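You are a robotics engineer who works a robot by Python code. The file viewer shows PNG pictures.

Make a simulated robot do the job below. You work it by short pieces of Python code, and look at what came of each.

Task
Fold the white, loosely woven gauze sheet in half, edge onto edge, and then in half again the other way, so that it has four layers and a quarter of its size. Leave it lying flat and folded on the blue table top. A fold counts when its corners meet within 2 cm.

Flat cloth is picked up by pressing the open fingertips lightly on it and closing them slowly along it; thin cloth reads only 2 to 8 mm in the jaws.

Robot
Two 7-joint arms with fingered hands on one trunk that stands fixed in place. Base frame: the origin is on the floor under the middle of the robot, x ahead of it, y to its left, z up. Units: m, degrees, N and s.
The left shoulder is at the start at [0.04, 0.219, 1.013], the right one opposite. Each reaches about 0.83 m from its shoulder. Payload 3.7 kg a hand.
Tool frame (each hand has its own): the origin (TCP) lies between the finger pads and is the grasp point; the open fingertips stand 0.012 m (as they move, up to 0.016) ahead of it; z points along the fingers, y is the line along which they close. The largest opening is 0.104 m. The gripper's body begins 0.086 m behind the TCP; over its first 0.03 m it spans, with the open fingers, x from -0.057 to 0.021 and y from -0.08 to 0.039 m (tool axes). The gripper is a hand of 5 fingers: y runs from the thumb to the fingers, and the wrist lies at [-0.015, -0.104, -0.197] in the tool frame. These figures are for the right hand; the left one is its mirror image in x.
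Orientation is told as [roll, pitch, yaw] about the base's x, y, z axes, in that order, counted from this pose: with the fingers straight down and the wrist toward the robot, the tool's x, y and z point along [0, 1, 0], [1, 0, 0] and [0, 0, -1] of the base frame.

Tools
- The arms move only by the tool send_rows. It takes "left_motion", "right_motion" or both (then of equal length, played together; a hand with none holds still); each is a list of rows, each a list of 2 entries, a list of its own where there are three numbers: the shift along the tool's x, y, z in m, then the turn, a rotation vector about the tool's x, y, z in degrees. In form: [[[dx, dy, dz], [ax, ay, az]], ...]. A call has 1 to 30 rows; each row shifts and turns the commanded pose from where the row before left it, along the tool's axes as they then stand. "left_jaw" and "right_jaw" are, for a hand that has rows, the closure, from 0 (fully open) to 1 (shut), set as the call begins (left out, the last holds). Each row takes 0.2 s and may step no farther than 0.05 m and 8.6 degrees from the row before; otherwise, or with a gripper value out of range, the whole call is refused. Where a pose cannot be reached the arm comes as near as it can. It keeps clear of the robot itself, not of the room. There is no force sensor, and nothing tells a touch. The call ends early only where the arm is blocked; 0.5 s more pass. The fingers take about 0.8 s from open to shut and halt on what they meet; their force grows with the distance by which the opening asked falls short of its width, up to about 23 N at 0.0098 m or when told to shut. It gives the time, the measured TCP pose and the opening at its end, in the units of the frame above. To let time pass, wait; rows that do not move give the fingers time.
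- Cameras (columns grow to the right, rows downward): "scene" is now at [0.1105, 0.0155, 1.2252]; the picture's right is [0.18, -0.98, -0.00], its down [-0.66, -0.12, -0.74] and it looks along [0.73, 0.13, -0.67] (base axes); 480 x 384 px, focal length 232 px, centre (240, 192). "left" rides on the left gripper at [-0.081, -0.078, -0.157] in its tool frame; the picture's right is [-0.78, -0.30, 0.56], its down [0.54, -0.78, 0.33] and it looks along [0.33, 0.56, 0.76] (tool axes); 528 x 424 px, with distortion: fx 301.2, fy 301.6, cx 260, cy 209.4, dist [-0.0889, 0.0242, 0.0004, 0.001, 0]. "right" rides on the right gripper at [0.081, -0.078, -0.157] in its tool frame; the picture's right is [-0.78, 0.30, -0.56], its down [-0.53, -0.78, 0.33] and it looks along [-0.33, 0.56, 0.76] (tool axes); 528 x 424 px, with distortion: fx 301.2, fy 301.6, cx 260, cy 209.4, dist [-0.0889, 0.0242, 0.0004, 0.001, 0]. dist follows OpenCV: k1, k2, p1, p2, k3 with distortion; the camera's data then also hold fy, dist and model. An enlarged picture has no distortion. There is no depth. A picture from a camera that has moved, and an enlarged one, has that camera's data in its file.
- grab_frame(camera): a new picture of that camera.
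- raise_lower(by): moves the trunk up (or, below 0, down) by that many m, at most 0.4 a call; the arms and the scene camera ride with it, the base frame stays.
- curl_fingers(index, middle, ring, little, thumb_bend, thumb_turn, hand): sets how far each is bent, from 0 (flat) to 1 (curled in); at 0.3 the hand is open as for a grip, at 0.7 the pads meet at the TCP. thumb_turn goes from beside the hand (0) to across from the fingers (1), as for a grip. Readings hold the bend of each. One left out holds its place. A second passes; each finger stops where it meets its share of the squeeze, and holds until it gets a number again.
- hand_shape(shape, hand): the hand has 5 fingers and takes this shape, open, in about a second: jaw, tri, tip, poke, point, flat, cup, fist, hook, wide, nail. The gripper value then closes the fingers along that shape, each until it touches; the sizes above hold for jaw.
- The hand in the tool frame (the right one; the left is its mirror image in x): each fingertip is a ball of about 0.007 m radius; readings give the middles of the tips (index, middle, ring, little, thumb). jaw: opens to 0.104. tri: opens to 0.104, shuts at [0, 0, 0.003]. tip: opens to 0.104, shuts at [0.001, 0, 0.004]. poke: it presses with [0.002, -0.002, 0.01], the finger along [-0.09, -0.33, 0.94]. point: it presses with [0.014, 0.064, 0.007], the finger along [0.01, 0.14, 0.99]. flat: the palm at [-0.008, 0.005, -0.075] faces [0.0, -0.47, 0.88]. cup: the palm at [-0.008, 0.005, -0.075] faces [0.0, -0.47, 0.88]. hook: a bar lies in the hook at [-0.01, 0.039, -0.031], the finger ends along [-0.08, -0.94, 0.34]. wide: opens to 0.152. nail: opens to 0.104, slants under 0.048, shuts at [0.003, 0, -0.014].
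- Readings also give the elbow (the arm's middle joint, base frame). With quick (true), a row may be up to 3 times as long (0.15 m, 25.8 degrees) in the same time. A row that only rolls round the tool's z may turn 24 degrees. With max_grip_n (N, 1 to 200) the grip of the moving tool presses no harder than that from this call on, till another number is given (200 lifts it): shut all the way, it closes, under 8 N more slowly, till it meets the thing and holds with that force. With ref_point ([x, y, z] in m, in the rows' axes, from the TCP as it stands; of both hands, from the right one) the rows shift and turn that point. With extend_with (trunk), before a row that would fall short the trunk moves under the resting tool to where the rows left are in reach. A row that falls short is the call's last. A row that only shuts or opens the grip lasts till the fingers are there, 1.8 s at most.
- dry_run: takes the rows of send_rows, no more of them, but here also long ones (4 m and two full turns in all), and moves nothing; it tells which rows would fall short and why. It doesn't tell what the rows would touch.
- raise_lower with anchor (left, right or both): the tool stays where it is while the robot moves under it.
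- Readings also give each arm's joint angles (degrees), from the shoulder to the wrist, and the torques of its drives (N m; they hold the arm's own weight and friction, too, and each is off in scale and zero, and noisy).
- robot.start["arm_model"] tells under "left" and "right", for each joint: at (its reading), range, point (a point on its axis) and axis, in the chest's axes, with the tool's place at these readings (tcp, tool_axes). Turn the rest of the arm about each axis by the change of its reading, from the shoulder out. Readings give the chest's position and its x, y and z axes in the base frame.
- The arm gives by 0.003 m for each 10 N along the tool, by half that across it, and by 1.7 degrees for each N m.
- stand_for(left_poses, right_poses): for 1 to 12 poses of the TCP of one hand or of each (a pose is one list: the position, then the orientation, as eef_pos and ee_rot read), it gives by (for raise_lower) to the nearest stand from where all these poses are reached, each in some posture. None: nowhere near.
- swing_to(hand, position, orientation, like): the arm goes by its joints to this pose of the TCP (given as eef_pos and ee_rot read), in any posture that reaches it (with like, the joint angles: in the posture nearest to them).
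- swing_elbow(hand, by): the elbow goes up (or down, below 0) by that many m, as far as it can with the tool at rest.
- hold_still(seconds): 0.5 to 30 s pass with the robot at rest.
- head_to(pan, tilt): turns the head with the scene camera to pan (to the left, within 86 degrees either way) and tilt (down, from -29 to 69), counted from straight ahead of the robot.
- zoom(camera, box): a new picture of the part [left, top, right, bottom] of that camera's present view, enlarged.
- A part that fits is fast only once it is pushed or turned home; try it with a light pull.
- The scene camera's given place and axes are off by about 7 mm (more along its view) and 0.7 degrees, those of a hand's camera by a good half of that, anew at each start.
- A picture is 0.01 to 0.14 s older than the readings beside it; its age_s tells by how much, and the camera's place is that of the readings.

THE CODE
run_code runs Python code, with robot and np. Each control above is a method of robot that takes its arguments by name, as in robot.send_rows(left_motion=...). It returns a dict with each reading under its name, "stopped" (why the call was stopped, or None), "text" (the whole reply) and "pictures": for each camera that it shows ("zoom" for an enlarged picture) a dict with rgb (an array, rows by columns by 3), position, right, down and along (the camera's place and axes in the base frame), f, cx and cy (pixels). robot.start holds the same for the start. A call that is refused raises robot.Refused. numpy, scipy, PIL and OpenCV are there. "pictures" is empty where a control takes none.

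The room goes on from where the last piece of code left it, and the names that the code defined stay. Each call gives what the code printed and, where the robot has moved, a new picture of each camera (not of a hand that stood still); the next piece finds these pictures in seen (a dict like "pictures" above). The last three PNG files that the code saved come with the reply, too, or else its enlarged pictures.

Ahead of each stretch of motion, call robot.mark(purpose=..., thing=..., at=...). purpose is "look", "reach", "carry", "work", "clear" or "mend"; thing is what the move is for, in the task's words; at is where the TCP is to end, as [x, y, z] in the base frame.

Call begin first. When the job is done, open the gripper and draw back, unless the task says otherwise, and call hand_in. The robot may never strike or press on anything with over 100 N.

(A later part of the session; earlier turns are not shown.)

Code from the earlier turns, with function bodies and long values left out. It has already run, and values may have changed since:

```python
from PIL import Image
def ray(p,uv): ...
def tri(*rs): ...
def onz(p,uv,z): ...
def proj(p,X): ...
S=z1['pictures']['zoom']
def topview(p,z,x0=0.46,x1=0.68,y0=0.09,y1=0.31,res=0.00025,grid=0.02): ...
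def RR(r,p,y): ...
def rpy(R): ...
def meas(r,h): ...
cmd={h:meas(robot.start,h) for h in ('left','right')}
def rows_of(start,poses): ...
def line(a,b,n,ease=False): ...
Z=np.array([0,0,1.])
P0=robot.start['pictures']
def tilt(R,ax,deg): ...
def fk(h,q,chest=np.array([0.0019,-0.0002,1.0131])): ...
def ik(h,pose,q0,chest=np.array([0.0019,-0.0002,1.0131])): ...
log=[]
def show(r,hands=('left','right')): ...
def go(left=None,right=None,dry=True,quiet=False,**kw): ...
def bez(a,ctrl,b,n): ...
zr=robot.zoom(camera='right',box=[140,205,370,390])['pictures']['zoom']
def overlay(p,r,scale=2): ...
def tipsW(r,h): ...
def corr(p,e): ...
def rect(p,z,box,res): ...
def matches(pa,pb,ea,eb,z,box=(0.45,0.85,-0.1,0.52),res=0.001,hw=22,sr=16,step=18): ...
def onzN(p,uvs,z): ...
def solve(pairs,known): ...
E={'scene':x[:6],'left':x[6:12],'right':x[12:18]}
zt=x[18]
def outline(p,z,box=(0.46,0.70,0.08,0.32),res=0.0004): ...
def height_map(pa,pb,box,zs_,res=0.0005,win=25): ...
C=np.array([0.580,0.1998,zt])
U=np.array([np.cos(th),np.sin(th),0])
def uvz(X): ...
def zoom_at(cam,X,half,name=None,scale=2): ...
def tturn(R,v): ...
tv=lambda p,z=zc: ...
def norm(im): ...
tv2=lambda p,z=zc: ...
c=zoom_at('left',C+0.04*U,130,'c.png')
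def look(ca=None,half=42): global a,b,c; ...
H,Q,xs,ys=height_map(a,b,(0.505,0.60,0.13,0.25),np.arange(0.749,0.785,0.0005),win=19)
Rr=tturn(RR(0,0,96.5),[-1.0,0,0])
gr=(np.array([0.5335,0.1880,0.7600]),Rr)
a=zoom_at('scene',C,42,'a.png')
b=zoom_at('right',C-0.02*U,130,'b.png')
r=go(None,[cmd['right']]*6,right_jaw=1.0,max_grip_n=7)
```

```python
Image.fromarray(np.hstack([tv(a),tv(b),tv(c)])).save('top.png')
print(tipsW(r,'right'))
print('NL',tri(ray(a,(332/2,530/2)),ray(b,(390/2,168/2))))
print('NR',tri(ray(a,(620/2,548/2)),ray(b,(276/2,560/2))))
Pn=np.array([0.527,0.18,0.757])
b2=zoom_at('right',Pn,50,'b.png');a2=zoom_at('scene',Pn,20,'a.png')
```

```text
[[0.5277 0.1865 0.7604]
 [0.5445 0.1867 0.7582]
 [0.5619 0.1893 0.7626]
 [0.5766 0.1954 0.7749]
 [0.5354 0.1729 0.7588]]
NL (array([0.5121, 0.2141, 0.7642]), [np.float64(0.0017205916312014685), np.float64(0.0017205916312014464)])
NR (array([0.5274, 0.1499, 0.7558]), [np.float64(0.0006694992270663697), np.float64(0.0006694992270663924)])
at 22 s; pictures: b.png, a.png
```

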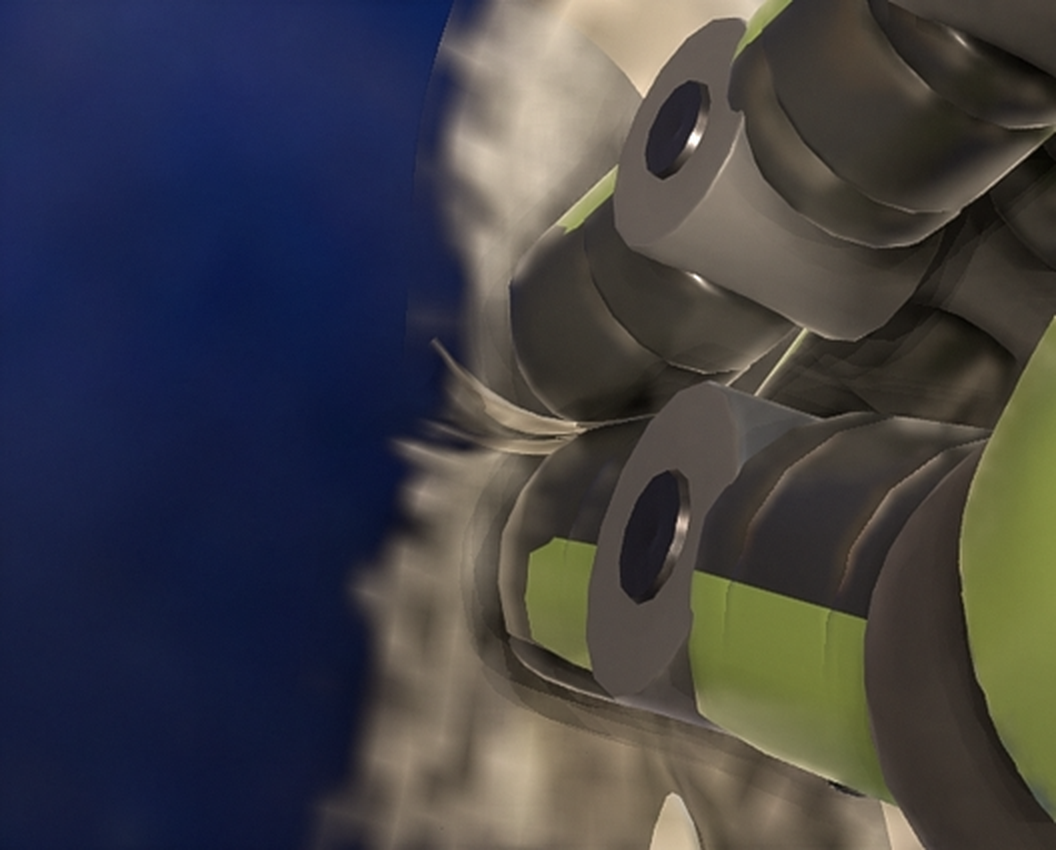

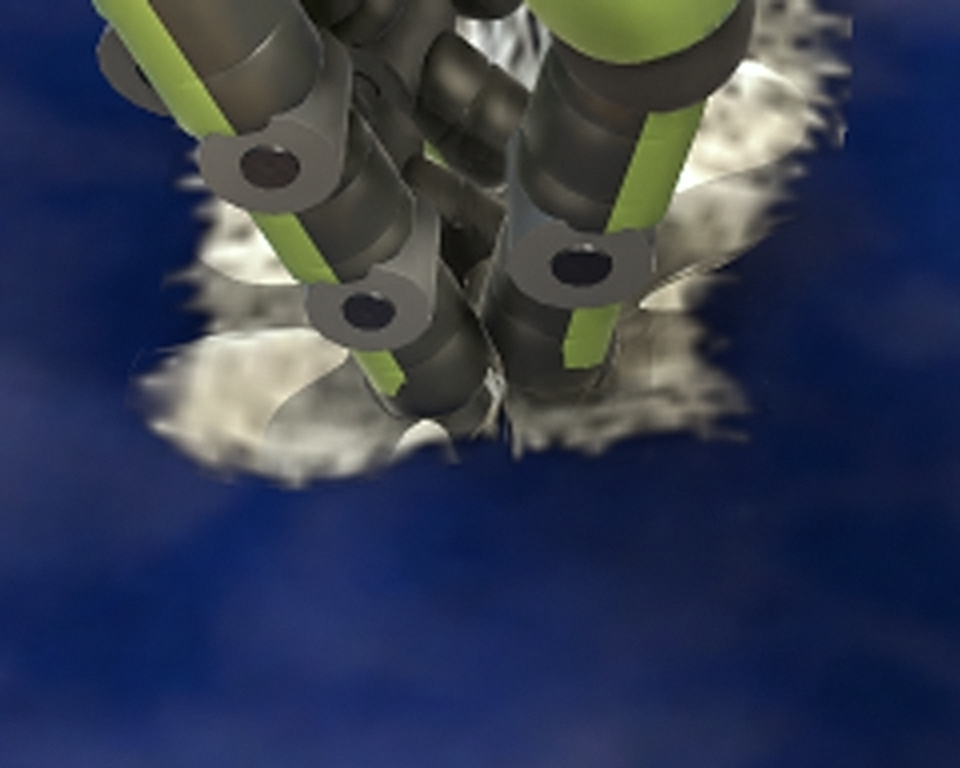

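View /workdir/runs/start0/top.png

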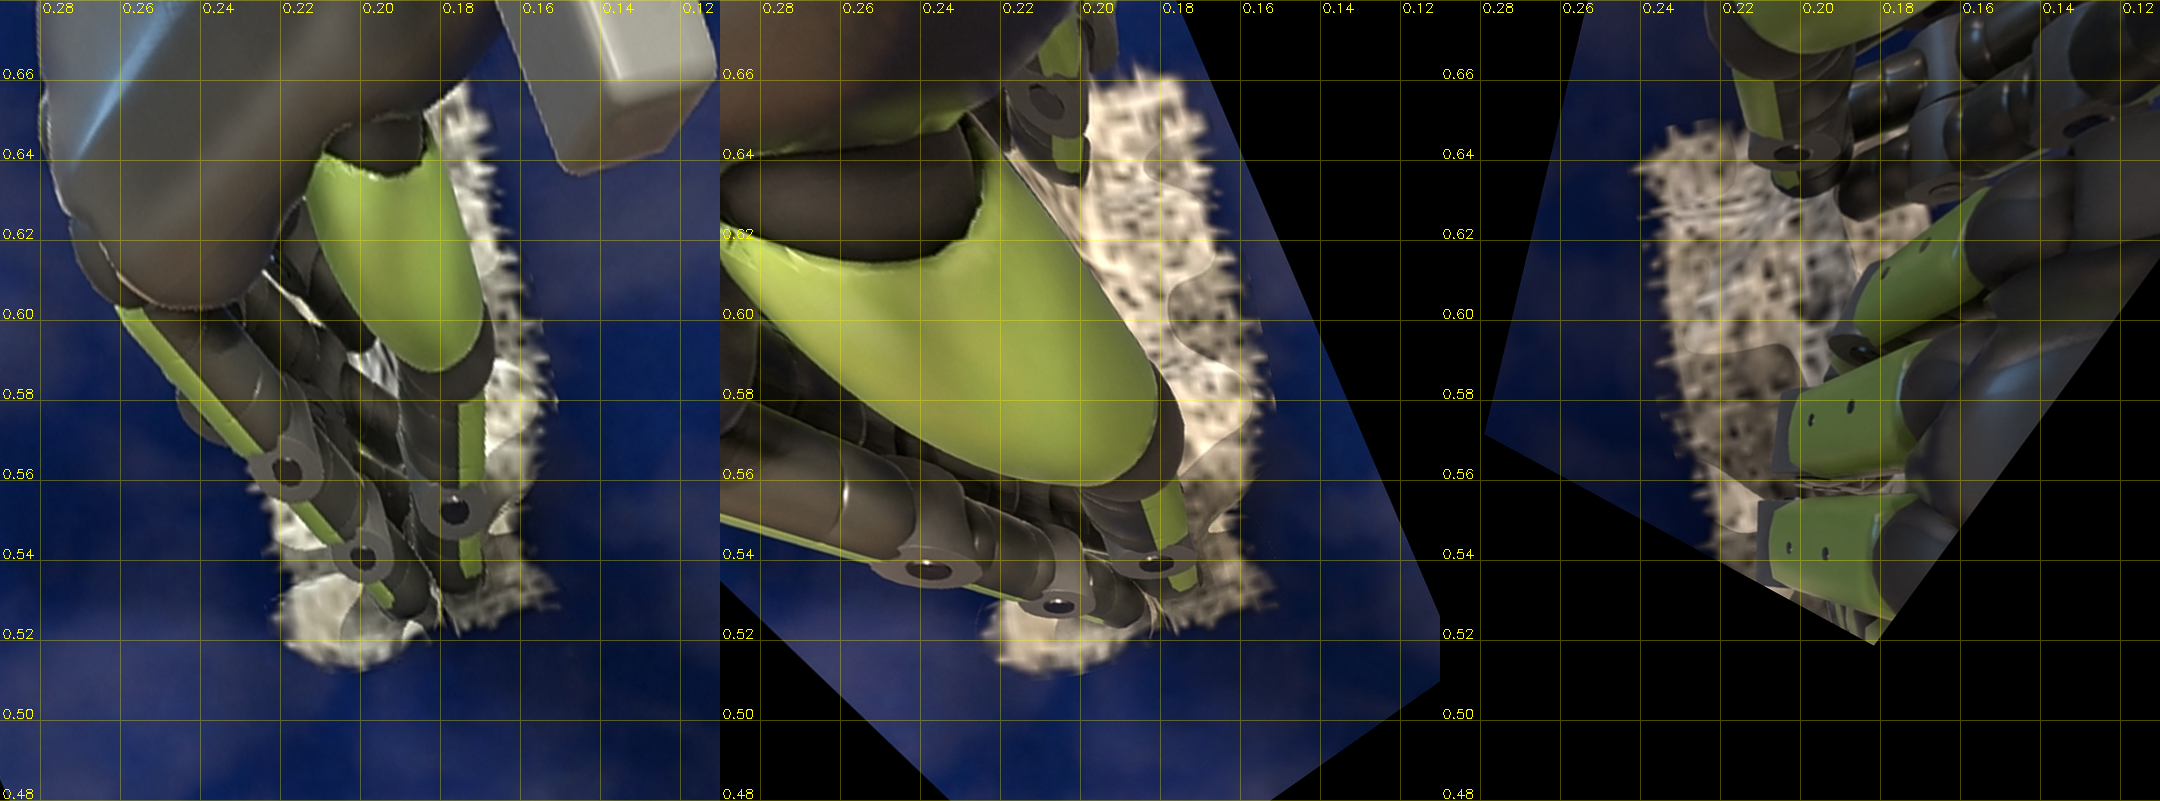

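```python
ul=(np.array([0.6285,0.1880,0.8020]),RR(0,0,-86));ur=(np.array([0.5300,0.1840,0.8010]),RR(0,0,94))
robot.mark(purpose='work',thing='gauze sheet',at=ul[0].round(3).tolist())
pa=bez(cmd['left'],[cmd['left'][0]+0.008*Z],ul,8);pb=bez(cmd['right'],[cmd['right'][0]+0.022*Z],ur,8)
r=go(pa,pb)
look(np.array([0.578,0.185,0.775]))
```

```text
t 23.7 stopped None
left pos [0.6264 0.1878 0.8026] err mm [-2.1 -0.2  0.6] rot [-0.4, -0.2, -86.2] w 0.0046 bend [0.69, 0.7, 0.71, 0.71, 0.72, 1.0]
   tips tool [[-0.0057, 0.0099, 0.0042], [0.0101, 0.0058, 0.0032], [0.0269, 0.0041, -0.0005], [0.0, -0.0036, 0.0013]] tip z [0.7985 0.7993 0.8029 0.8144 0.8013]
   q [79.3, 19.6, -52.3, 32.7, 91.9, -90.8, -76.1] tau [16.4, -1.01, 2.03, 3.9, 0.46, 0.02, -0.06]
right pos [0.5306 0.1827 0.8006] err mm [ 0.6 -1.3 -0.4] rot [-0.2, -0.2, 94.0] w 0.0001 bend [0.7, 0.72, 0.72, 0.72, 0.7, 1.0]
   tips tool [[0.006, 0.0006, 0.0043], [-0.0107, -0.0003, 0.004], [-0.0276, -0.0008, -0.0003], [-0.0009, -0.0094, 0.0043]] tip z [0.7963 0.7966 0.801  0.814  0.7963]
   q [84.9, -12.1, -80.3, 38.4, 105.7, -66.5, -49.5] tau [16.78, -0.99, 4.46, 0.94, 0.44, 0.48, -0.07]
at 25 s; pictures: scene, right, left, a.png, b.png, c.png
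```

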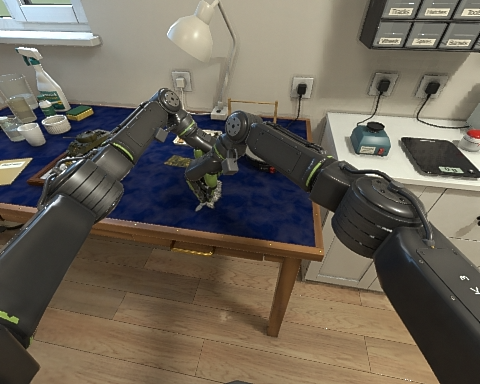

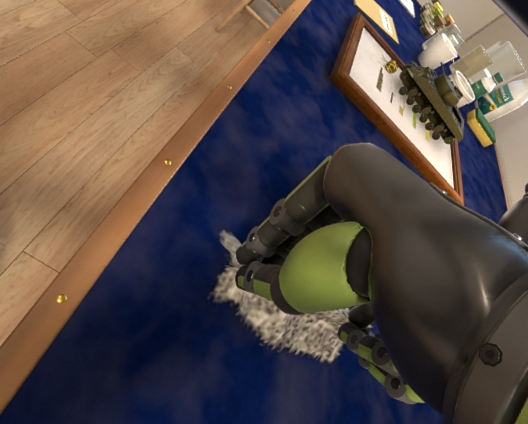

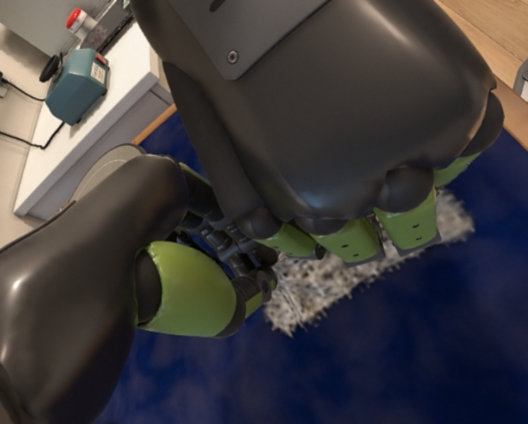

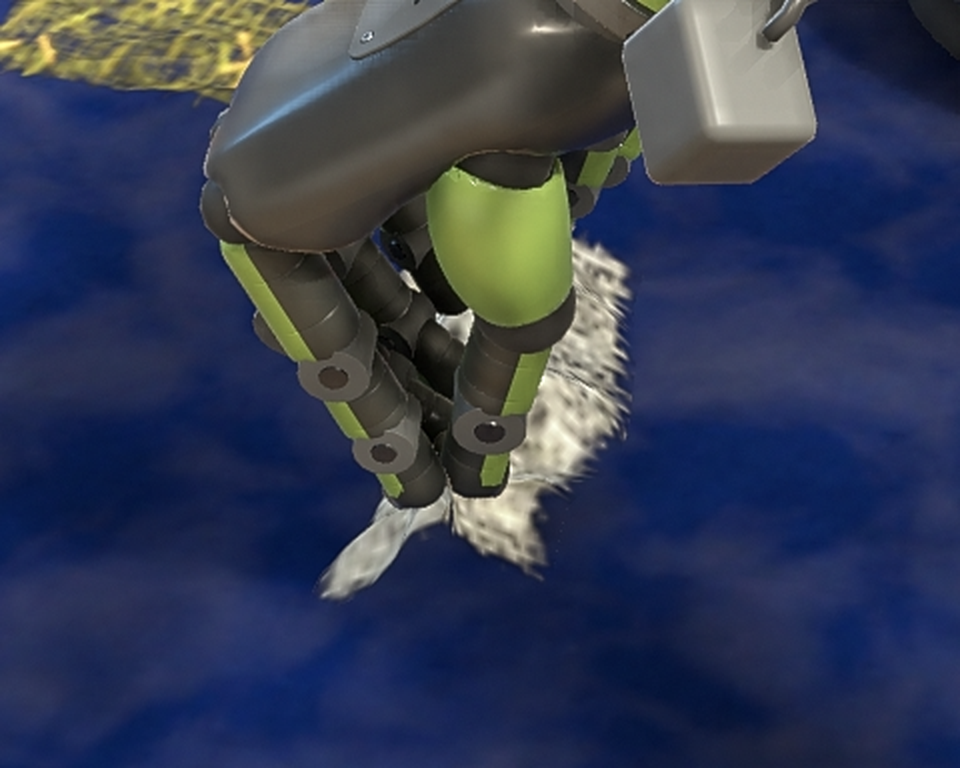

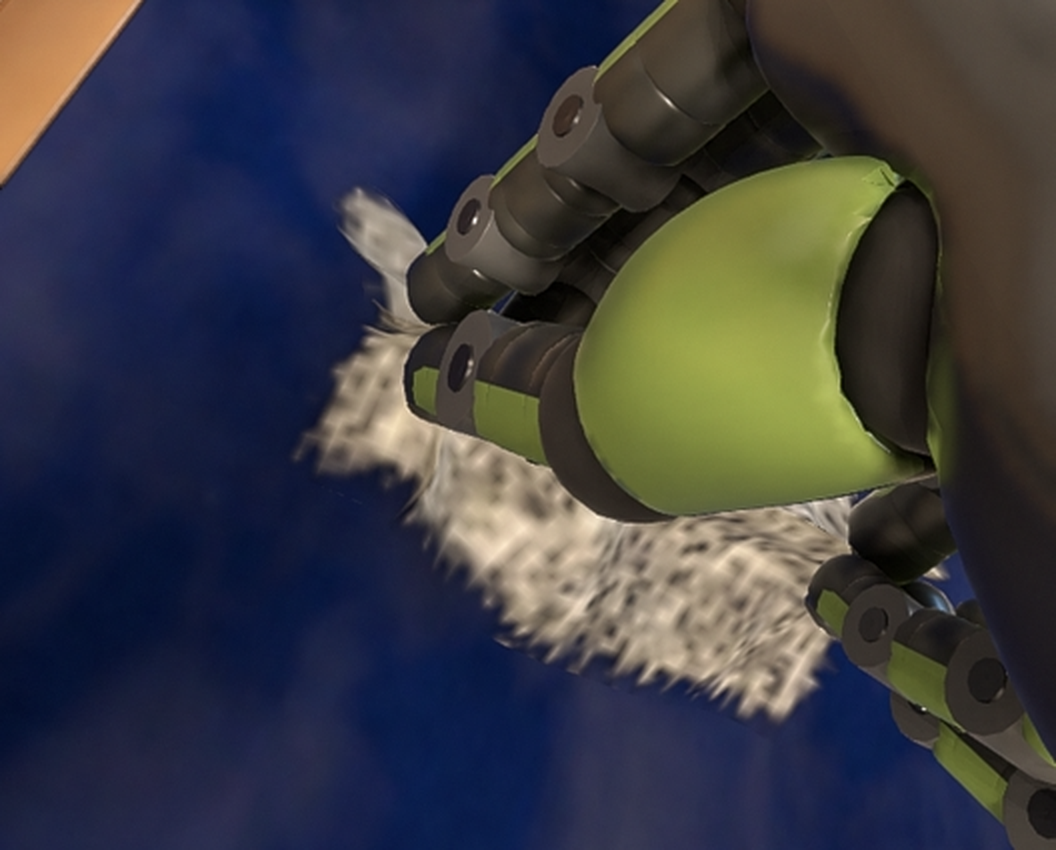

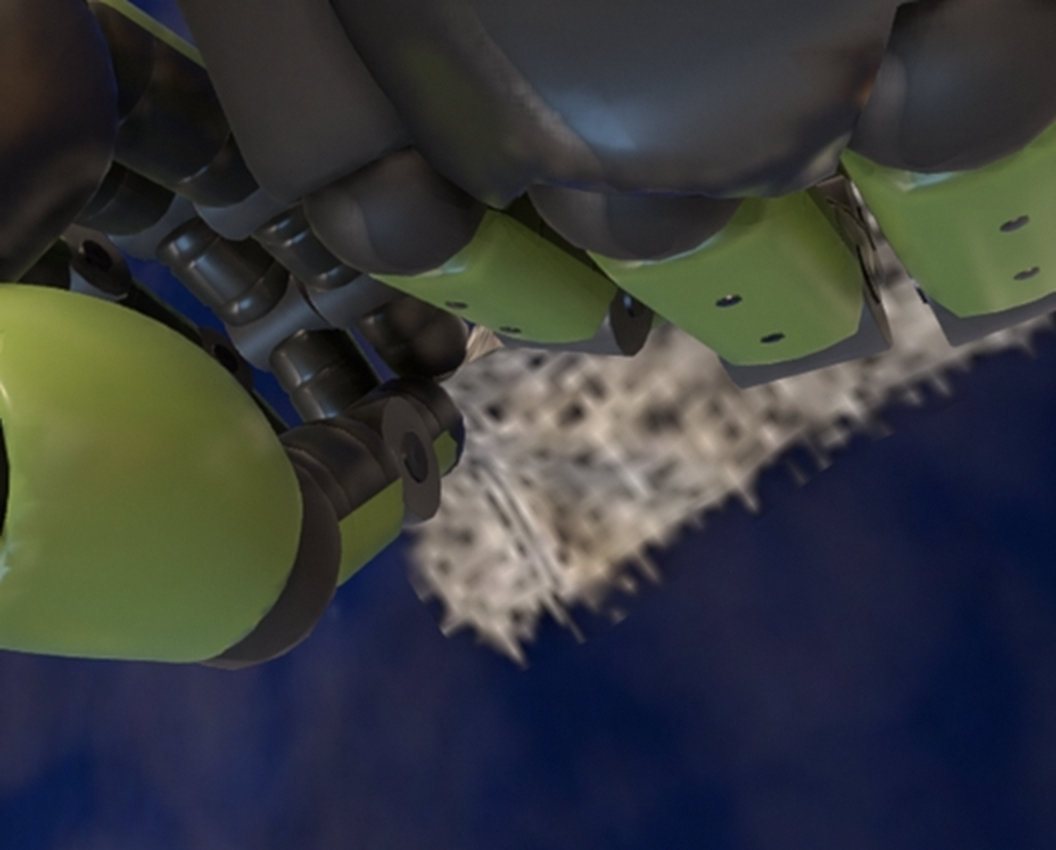

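```python
print('NL',tri(ray(a,(319/2,595/2)),ray(b,(357/2,187/2))))
print('NR',tri(ray(a,(543/2,578/2)),ray(b,(296/2,458/2))))
print('FR',tri(ray(a,(612/2,256/2)),ray(b,(778/2,720/2))))
print('midR',tri(ray(a,(626/2,432/2)),ray(b,(500/2,640/2))))
print('apex',tri(ray(a,(449/2,497/2)),ray(b,(372/2,302/2))))
print(tipsW(r,'left'),tipsW(r,'right'))
b2=zoom_at('right',np.array([0.525,0.18,0.78]),70,'b.png');a2=zoom_at('scene',np.array([0.54,0.18,0.78]),25,'a.png');c2=zoom_at('left',np.array([0.57,0.2,0.77]),150,'c.png')
```

```text
NL (array([0.5111, 0.2065, 0.7666]), [np.float64(0.0002845709204006044), np.float64(0.0002845709204006228)])
NR (array([0.5227, 0.1554, 0.77  ]), [np.float64(0.0004914197074189889), np.float64(0.0004914197074189137)])
FR (array([0.6248, 0.1597, 0.7836]), [np.float64(0.0023795421504682625), np.float64(0.002379542150468237)])
midR (array([0.5653, 0.1448, 0.7793]), [np.float64(0.00042342699666985973), np.float64(0.0004234269966699414)])
apex (array([0.5099, 0.17  , 0.8062]), [np.float64(0.0005288017721856902), np.float64(0.0005288017721856161)])
[[0.6213 0.1775 0.7985]
 [0.6368 0.1827 0.7993]
 [0.6535 0.1855 0.8029]
 [0.6696 0.1847 0.8144]
 [0.6262 0.1914 0.8013]] [[0.5246 0.1829 0.7963]
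 [0.5413 0.1832 0.7966]
 [0.5582 0.1838 0.801 ]
 [0.5721 0.1879 0.814 ]
 [0.5322 0.1734 0.7963]]
at 25 s; pictures: b.png, a.png, c.png
```

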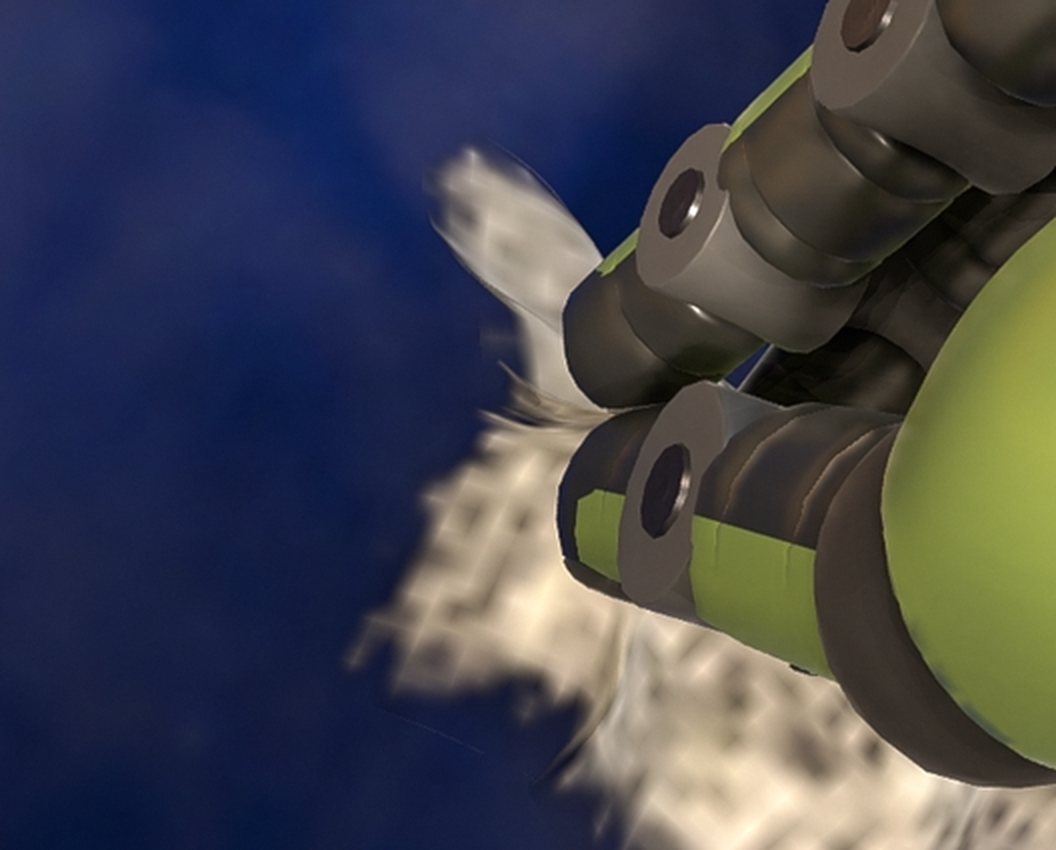

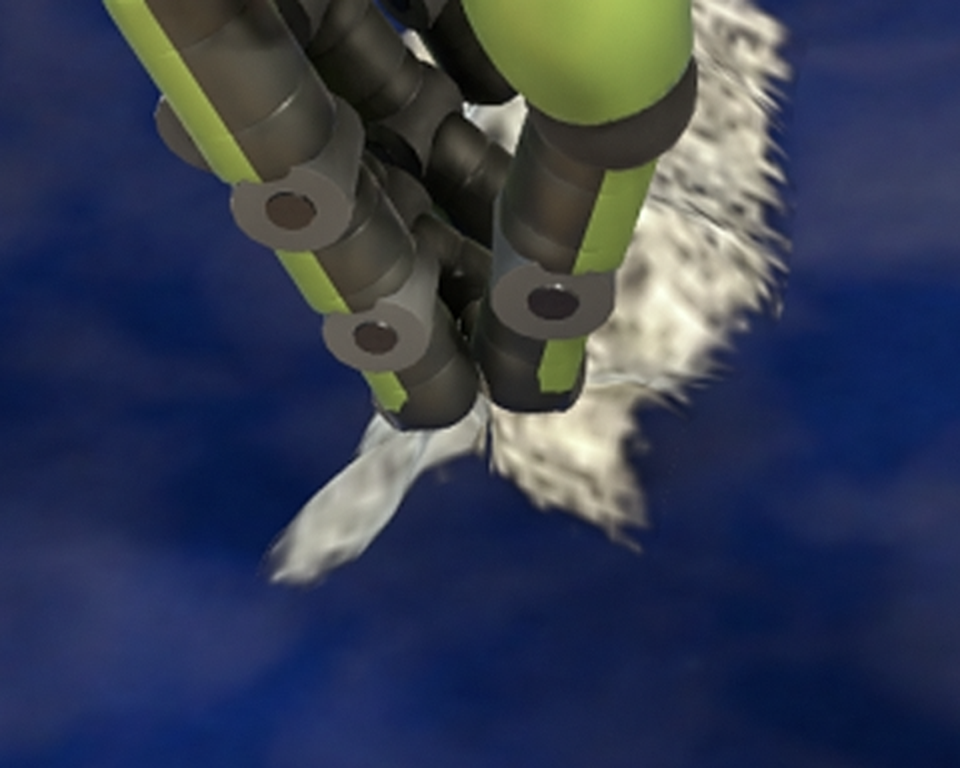

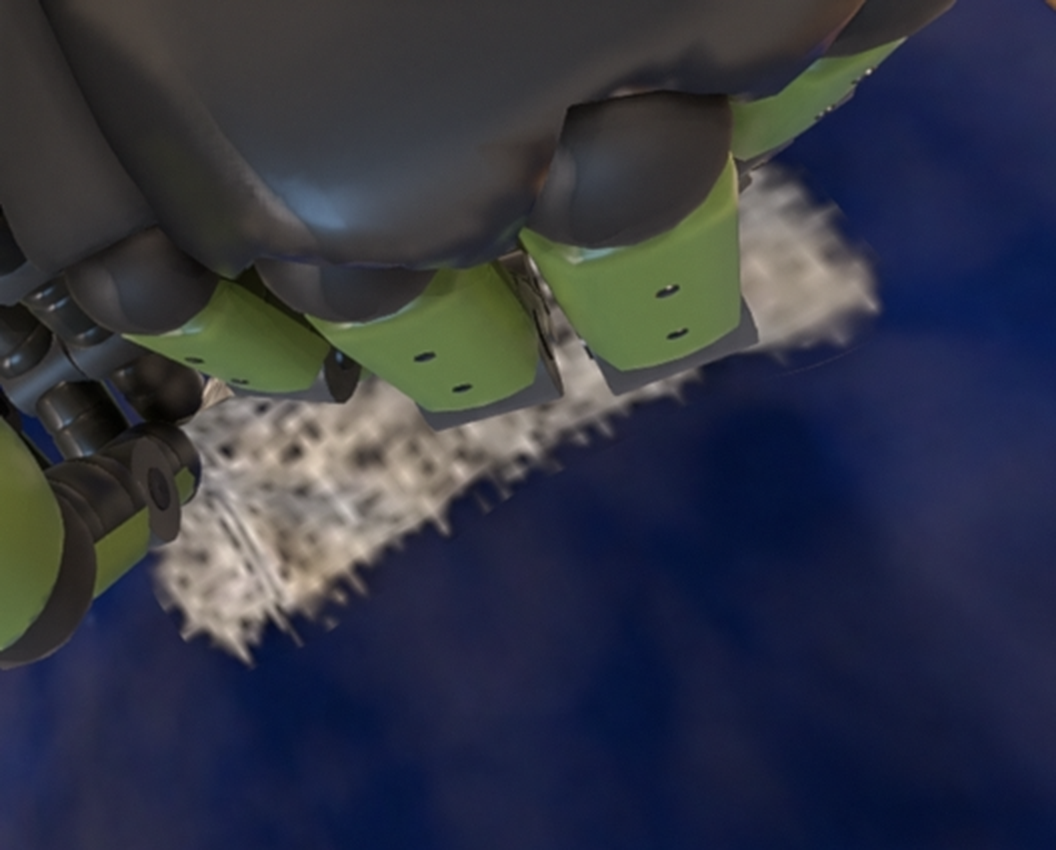

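```python
off={'left':np.array([0.002,0.002,0.003]),'right':np.array([-0.002,-0.0045,0.004])}
base={h:cmd[h] for h in cmd}
pin={h:base[h][0]+base[h][1]@off[h] for h in cmd}
Uf=pin['left']-pin['right'];Uf[2]=0;Uf/=np.linalg.norm(Uf);Vf=np.cross(Z,Uf);print(pin,Uf)
def pose2(h,du,dv,dz,al):
    R=tilt(base[h][1],Uf,al);return (pin[h]+du*Uf+dv*Vf+dz*Z-R@off[h],R)
def path2(keys,ns):
    out={'left':[],'right':[]}
    for k0,k1,n in zip(keys[:-1],keys[1:],ns):
        for i in range(1,n+1):
            k=np.array(k0)+(np.array(k1)-np.array(k0))*i/n
            for h in out: out[h].append(pose2(h,*k))
    return out
print(onz(corr(P0['scene'],E['scene']),(600/3,692/3),zt))
for du in (-0.012,-0.02,-0.028):
    keys=[(0,0,0,0),(du,0.0,0.006,45),(du,-0.003,-0.004,45),(du,-0.025,-0.012,42),(du,-0.05,-0.035,35)]
    pp=path2(keys,[8,2,3,4])
    print(du,robot.dry_run(left_motion=rows_of(cmd['left'],pp['left']),right_motion=rows_of(cmd['right'],pp['right']))['text'])
for h in ('left','right'):
    q=np.array(log[-1][h+'_joint angles'])
    for po in pp[h][1::3]+[pp[h][-1]]:
        q,e=ik(h,po,q);p,R,pts,axs=fk(h,q);print(h,q.round(0),round(e,1),'wrist',pts[5],'elbow',pts[3].round(2))
```

```text
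{'left': array([0.6306, 0.1861, 0.799 ]), 'right': array([0.5323, 0.1797, 0.797 ])} [0.9978 0.0659 0.    ]
[0.4605 0.1775 0.7506]
-0.012 every row is in reach
left fingertips at the last pose, as now bent (base frame): [[0.612, 0.13, 0.76], [0.629, 0.132, 0.762], [0.645, 0.134, 0.766], [0.662, 0.126, 0.774], [0.618, 0.139, 0.769]]
right fingertips at the last pose, as now bent (base frame): [[0.516, 0.132, 0.763], [0.533, 0.132, 0.762], [0.55, 0.13, 0.766], [0.564, 0.126, 0.778], [0.523, 0.124, 0.757]]
-0.02 every row is in reach
left fingertips at the last pose, as now bent (base frame): [[0.604, 0.129, 0.76], [0.621, 0.131, 0.762], [0.637, 0.133, 0.766], [0.654, 0.126, 0.774], [0.61, 0.138, 0.769]]
right fingertips at the last pose, as now bent (base frame): [[0.508, 0.131, 0.763], [0.525, 0.131, 0.762], [0.542, 0.13, 0.766], [0.556, 0.126, 0.778], [0.515, 0.123, 0.757]]
-0.028 every row is in reach
left fingertips at the last pose, as now bent (base frame): [[0.596, 0.129, 0.76], [0.613, 0.131, 0.762], [0.629, 0.133, 0.766], [0.646, 0.125, 0.774], [0.602, 0.138, 0.769]]
right fingertips at the last pose, as now bent (base frame): [[0.5, 0.131, 0.763], [0.517, 0.131, 0.762], [0.534, 0.129, 0.766], [0.548, 0.125, 0.778], [0.507, 0.123, 0.757]]
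left [ 81.  18. -58.  36.  86. -91. -70.] 0.0 wrist [0.632  0.2517 1.0177] elbow [0.35 0.3  0.98]
left [ 84.  14. -66.  40.  77. -95. -62.] 0.0 wrist [0.6258 0.1853 1.0295] elbow [0.35 0.28 0.99]
left [  86.    8.  -75.   39.   69. -100.  -57.] 0.0 wrist [0.6197 0.119  1.0219] elbow [0.36 0.25 1.  ]
left [ 85.   7. -75.  38.  69. -99. -57.] 0.0 wrist [0.6201 0.1124 1.0103] elbow [0.36 0.24 0.99]
left [ 84.   6. -73.  37.  70. -96. -57.] 0.0 wrist [0.6205 0.1059 1.0029] elbow [0.36 0.23 0.98]
left [ 82.   6. -71.  37.  72. -93. -57.] 0.0 wrist [0.6204 0.1076 0.9891] elbow [0.36 0.23 0.97]
left [ 82.   6. -71.  37.  72. -93. -57.] 0.0 wrist [0.6204 0.1076 0.9891] elbow [0.36 0.23 0.97]
right [ 79.  -5. -76.  49. 108. -60. -51.] 0.0 wrist [0.5478 0.0431 0.9764] elbow [ 0.35 -0.17  0.96]
right [ 69.   3. -68.  59. 113. -53. -60.] 0.0 wrist [ 0.5403 -0.0032  0.9311] elbow [ 0.34 -0.22  0.91]
right [ 57.   5. -57.  62. 121. -51. -74.] 0.0 wrist [ 0.5318 -0.0338  0.8747] elbow [ 0.31 -0.23  0.85]
right [ 57.   6. -57.  62. 121. -52. -75.] 0.0 wrist [ 0.5324 -0.0429  0.8657] elbow [ 0.31 -0.23  0.85]
right [ 57.   9. -59.  64. 119. -53. -73.] 0.0 wrist [ 0.5334 -0.0584  0.8683] elbow [ 0.31 -0.25  0.85]
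right [ 59.  11. -61.  65. 117. -54. -70.] 0.0 wrist [ 0.5341 -0.0681  0.8695] elbow [ 0.31 -0.26  0.86]
right [ 59.  11. -61.  65. 117. -54. -70.] 0.0 wrist [ 0.534  -0.0681  0.8695] elbow [ 0.31 -0.26  0.86]
at 25 s; pictures: scene
```

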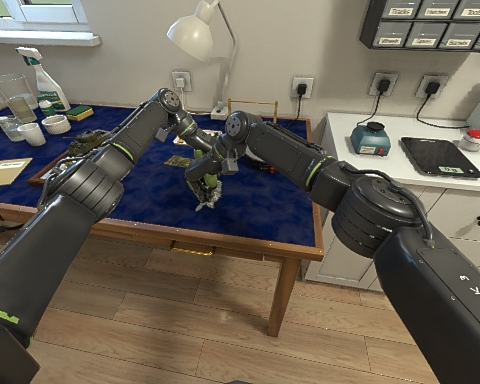

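```python
K=(-0.012,0.015,0.005,45)
pp=path2([(0,0,0,0),K],[9])
robot.mark(purpose='work',thing='gauze sheet',at=pp['left'][-1][0].round(3).tolist())
r=go(pp['left'],pp['right'])
print(tipsW(r,'left'),tipsW(r,'right'))
a=zoom_at('scene',np.array([0.55,0.2,0.78]),34,'a.png');b=zoom_at('right',np.array([0.55,0.2,0.78]),130,'b.png');c=zoom_at('left',np.array([0.59,0.21,0.78]),150,'c.png')
```

```text
t 27.9 stopped None
left pos [0.6141 0.199  0.8085] err mm [-1.6 -0.5  1. ] rot [0.3, 44.9, -85.8] w 0.0046 bend [0.69, 0.7, 0.71, 0.71, 0.72, 1.0]
   tips tool [[-0.0057, 0.0099, 0.0042], [0.0101, 0.0058, 0.0032], [0.0269, 0.0041, -0.0005], [0.0, -0.0036, 0.0013]] tip z [0.7985 0.8022 0.8061 0.813  0.8101]
   q [87.4, 7.2, -76.7, 33.1, 70.5, -98.4, -61.8] tau [16.66, -1.05, 1.58, 1.91, -0.23, -0.12, -0.05]
right pos [0.5169 0.1937 0.8048] err mm [-0.4 -0.3 -3.2] rot [-0.6, -45.0, 93.9] w 0.0001 bend [0.7, 0.71, 0.72, 0.72, 0.7, 1.0]
   tips tool [[0.006, 0.0006, 0.0043], [-0.0114, -0.0001, 0.0042], [-0.0276, -0.0008, -0.0003], [-0.0009, -0.0094, 0.0043]] tip z [0.8021 0.8018 0.8047 0.8161 0.7951]
   q [61.2, 2.4, -61.6, 55.8, 127.8, -49.8, -79.0] tau [16.49, -3.03, 4.57, 3.59, 0.75, 0.15, -0.11]
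[[0.6087 0.1946 0.7985]
 [0.6243 0.1979 0.8022]
 [0.6412 0.1976 0.8061]
 [0.6577 0.1892 0.813 ]
 [0.6139 0.2025 0.8101]] [[0.5107 0.1968 0.8021]
 [0.5281 0.1973 0.8018]
 [0.5445 0.1946 0.8047]
 [0.559  0.1885 0.8161]
 [0.5181 0.1902 0.7951]]
at 31 s; pictures: scene, right, left, a.png, b.png, c.png
```

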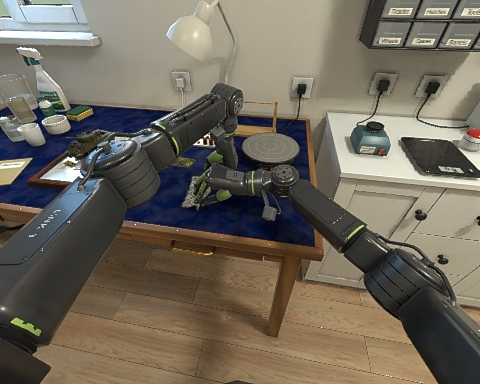

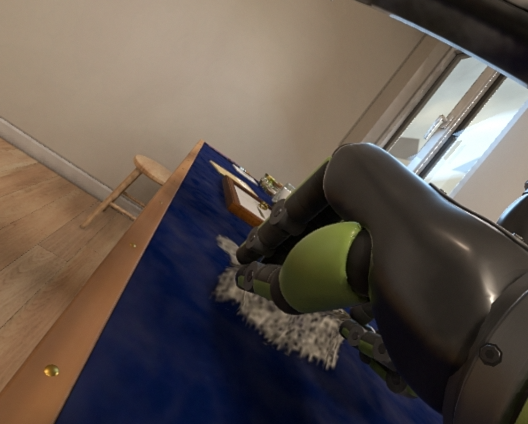

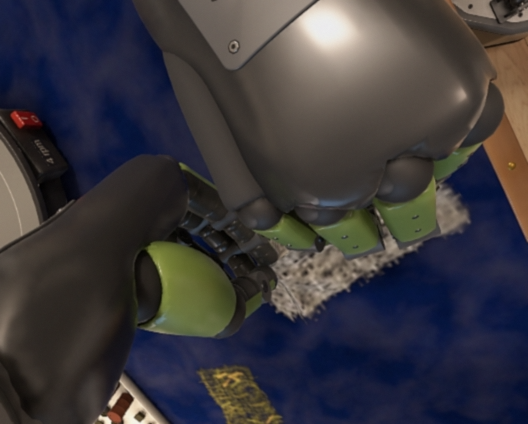

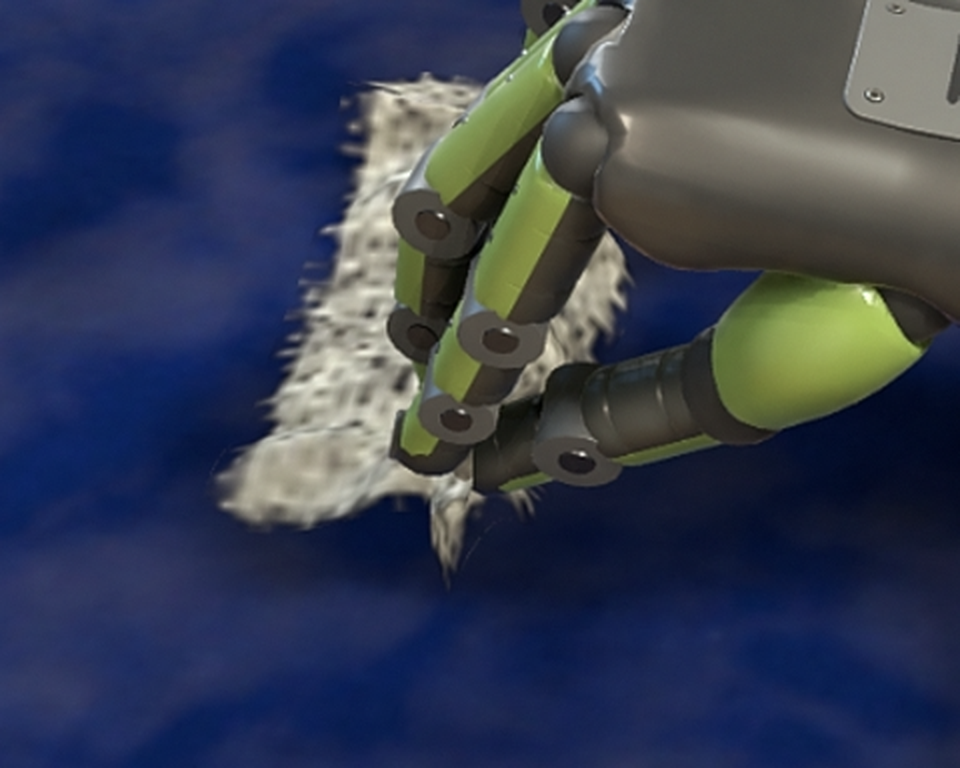

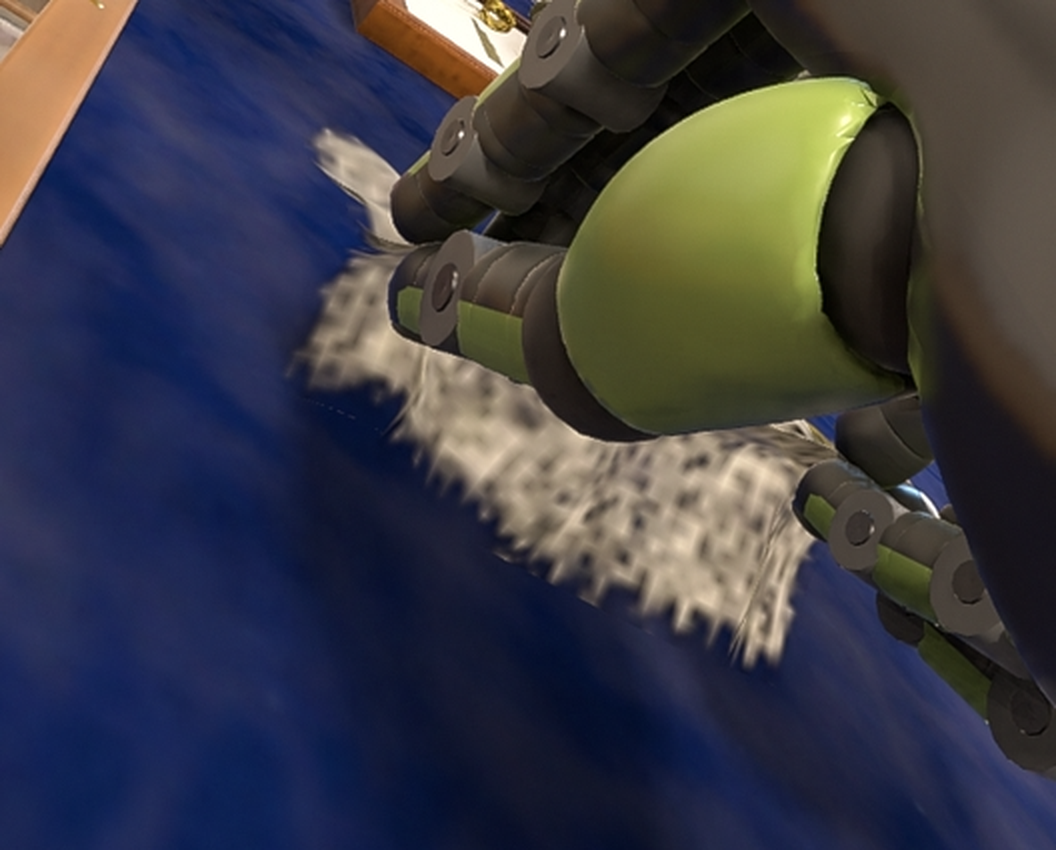

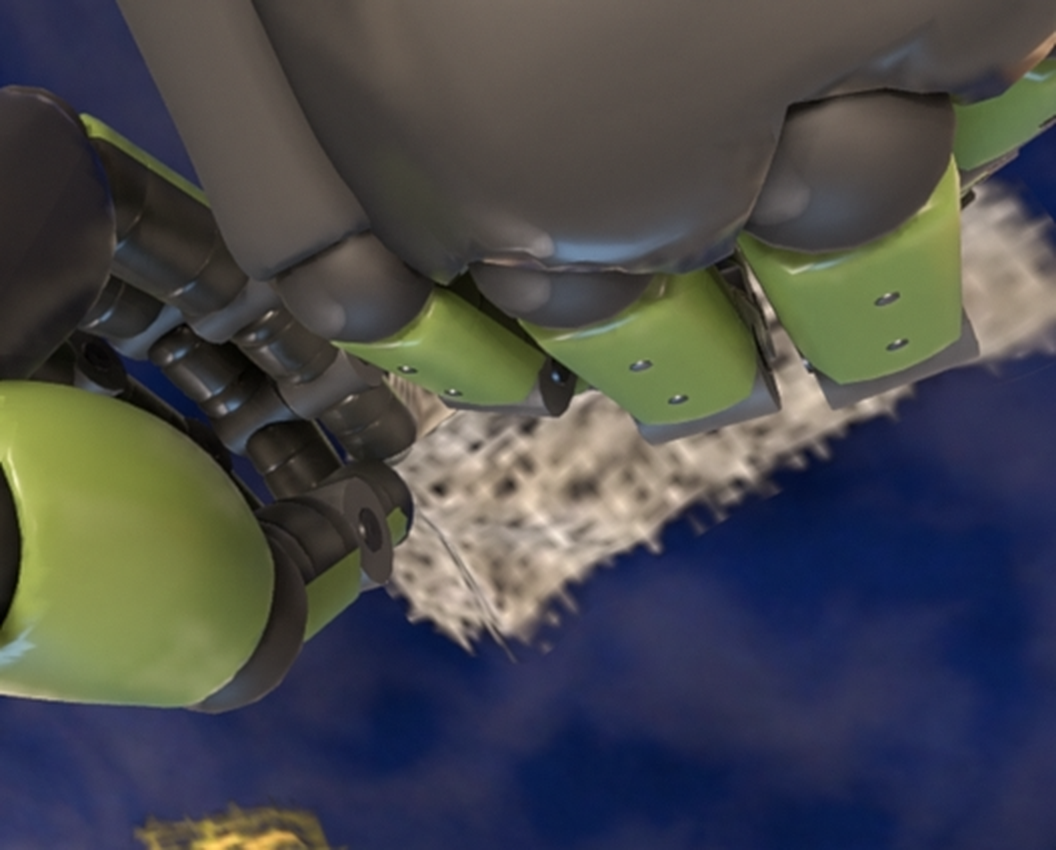

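```python
print('NL',tri(ray(a,(218/2,480/2)),ray(b,(327/2,127/2))))
print('NR',tri(ray(a,(447/2,586/2)),ray(b,(288/2,376/2))))
print('e2',tri(ray(a,(533/2,515/2)),ray(b,(392/2,438/2))))
print('FL',tri(ray(a,(358/2,85/2)),ray(c,(472/2,654/2))))
print('NL2',tri(ray(a,(218/2,480/2)),ray(c,(1100/2,310/2))))
for uv in ((500,556),(600,597),(680,630),(750,668),(780,660)):
    o,d=ray(b,np.array(uv)/2);print(uv,[ (o+d*(y-o[1])/d[1]).round(3).tolist() for y in (0.18,0.195,0.21)])
o,d=ray(a,np.array((632,275))/2);print([ (o+d*(x-o[0])/d[0]).round(3).tolist() for x in (0.58,0.6,0.62,0.64)])
```

```text
NL (array([0.4996, 0.2357, 0.7944]), [np.float64(0.002568028048447052), np.float64(0.002568028048447207)])
NR (array([0.5103, 0.1985, 0.7639]), [np.float64(0.0005090215567334547), np.float64(0.0005090215567333573)])
e2 (array([0.526 , 0.1852, 0.7705]), [np.float64(0.0001948154961515719), np.float64(0.0001948154961517921)])
FL (array([0.6223, 0.2486, 0.7927]), [np.float64(0.002071085491141901), np.float64(0.0020710854911418167)])
NL2 (array([0.4969, 0.2313, 0.8   ]), [np.float64(0.002236633024928485), np.float64(0.002236633024928557)])
(500, 556) [[0.552, 0.18, 0.764], [0.562, 0.195, 0.755], [0.572, 0.21, 0.746]]
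(600, 597) [[0.572, 0.18, 0.767], [0.584, 0.195, 0.758], [0.596, 0.21, 0.749]]
(680, 630) [[0.589, 0.18, 0.768], [0.602, 0.195, 0.76], [0.616, 0.21, 0.751]]
(750, 668) [[0.605, 0.18, 0.769], [0.621, 0.195, 0.76], [0.636, 0.21, 0.751]]
(780, 660) [[0.609, 0.18, 0.773], [0.625, 0.195, 0.765], [0.64, 0.21, 0.756]]
[[0.58, 0.178, 0.787], [0.6, 0.186, 0.769], [0.62, 0.193, 0.75], [0.64, 0.2, 0.732]]
at 31 s; pictures: none, as the robot has not moved
```

```python
pin['right']=pin['right']+np.array([0,0,0.002])
K1=(-0.012,0.012,-0.011,45);K2=(-0.012,-0.003,-0.0165,45);K3=(-0.012,-0.014,-0.021,45)
pp=path2([K,K1,K2,K3],[3,3,2])
robot.mark(purpose='work',thing='gauze sheet',at=pp['left'][-1][0].round(3).tolist())
r=go(pp['left'],pp['right'])
print(tipsW(r,'left'),tipsW(r,'right'))
def look2(y):
    global a,b,c
    a=zoom_at('scene',np.array([0.55,y,0.77]),34,'a.png');b=zoom_at('right',np.array([0.55,y,0.765]),130,'b.png');c=zoom_at('left',np.array([0.58,y+0.01,0.77]),150,'c.png')
look2(0.18)
```

```text
t 35.0 stopped None
left pos [0.616  0.1714 0.7831] err mm [-1.6  0.9  1.6] rot [0.3, 45.0, -85.8] w 0.0046 bend [0.69, 0.7, 0.71, 0.71, 0.72, 1.0]
   tips tool [[-0.0057, 0.0099, 0.0042], [0.0101, 0.0058, 0.0032], [0.0269, 0.0041, -0.0005], [0.0, -0.0036, 0.0013]] tip z [0.7731 0.7768 0.7807 0.7876 0.7847]
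   q [85.6, 1.6, -76.8, 26.6, 69.1, -95.3, -62.2] tau [16.14, -0.91, 1.41, 2.25, -0.22, -0.16, -0.01]
right pos [0.5204 0.1659 0.7839] err mm [ 1.2  0.8 -0.1] rot [-0.4, -44.9, 94.1] w 0.0001 bend [0.7, 0.72, 0.72, 0.72, 0.7, 1.0]
   tips tool [[0.006, 0.0006, 0.0043], [-0.0114, -0.0001, 0.0042], [-0.0276, -0.0008, -0.0003], [-0.0009, -0.0094, 0.0043]] tip z [0.7812 0.7809 0.7837 0.7951 0.7742]
   q [59.2, 5.1, -61.3, 55.2, 129.9, -52.6, -83.1] tau [16.33, -3.27, 4.28, 3.89, 0.85, 0.11, -0.09]
[[0.6106 0.167  0.7731]
 [0.6262 0.1703 0.7768]
 [0.6431 0.17   0.7807]
 [0.6596 0.1616 0.7876]
 [0.6158 0.1749 0.7847]] [[0.5142 0.169  0.7812]
 [0.5316 0.1695 0.7809]
 [0.548  0.167  0.7837]
 [0.5626 0.161  0.7951]
 [0.5216 0.1623 0.7742]]
at 39 s; pictures: scene, right, left, a.png, b.png, c.png
```

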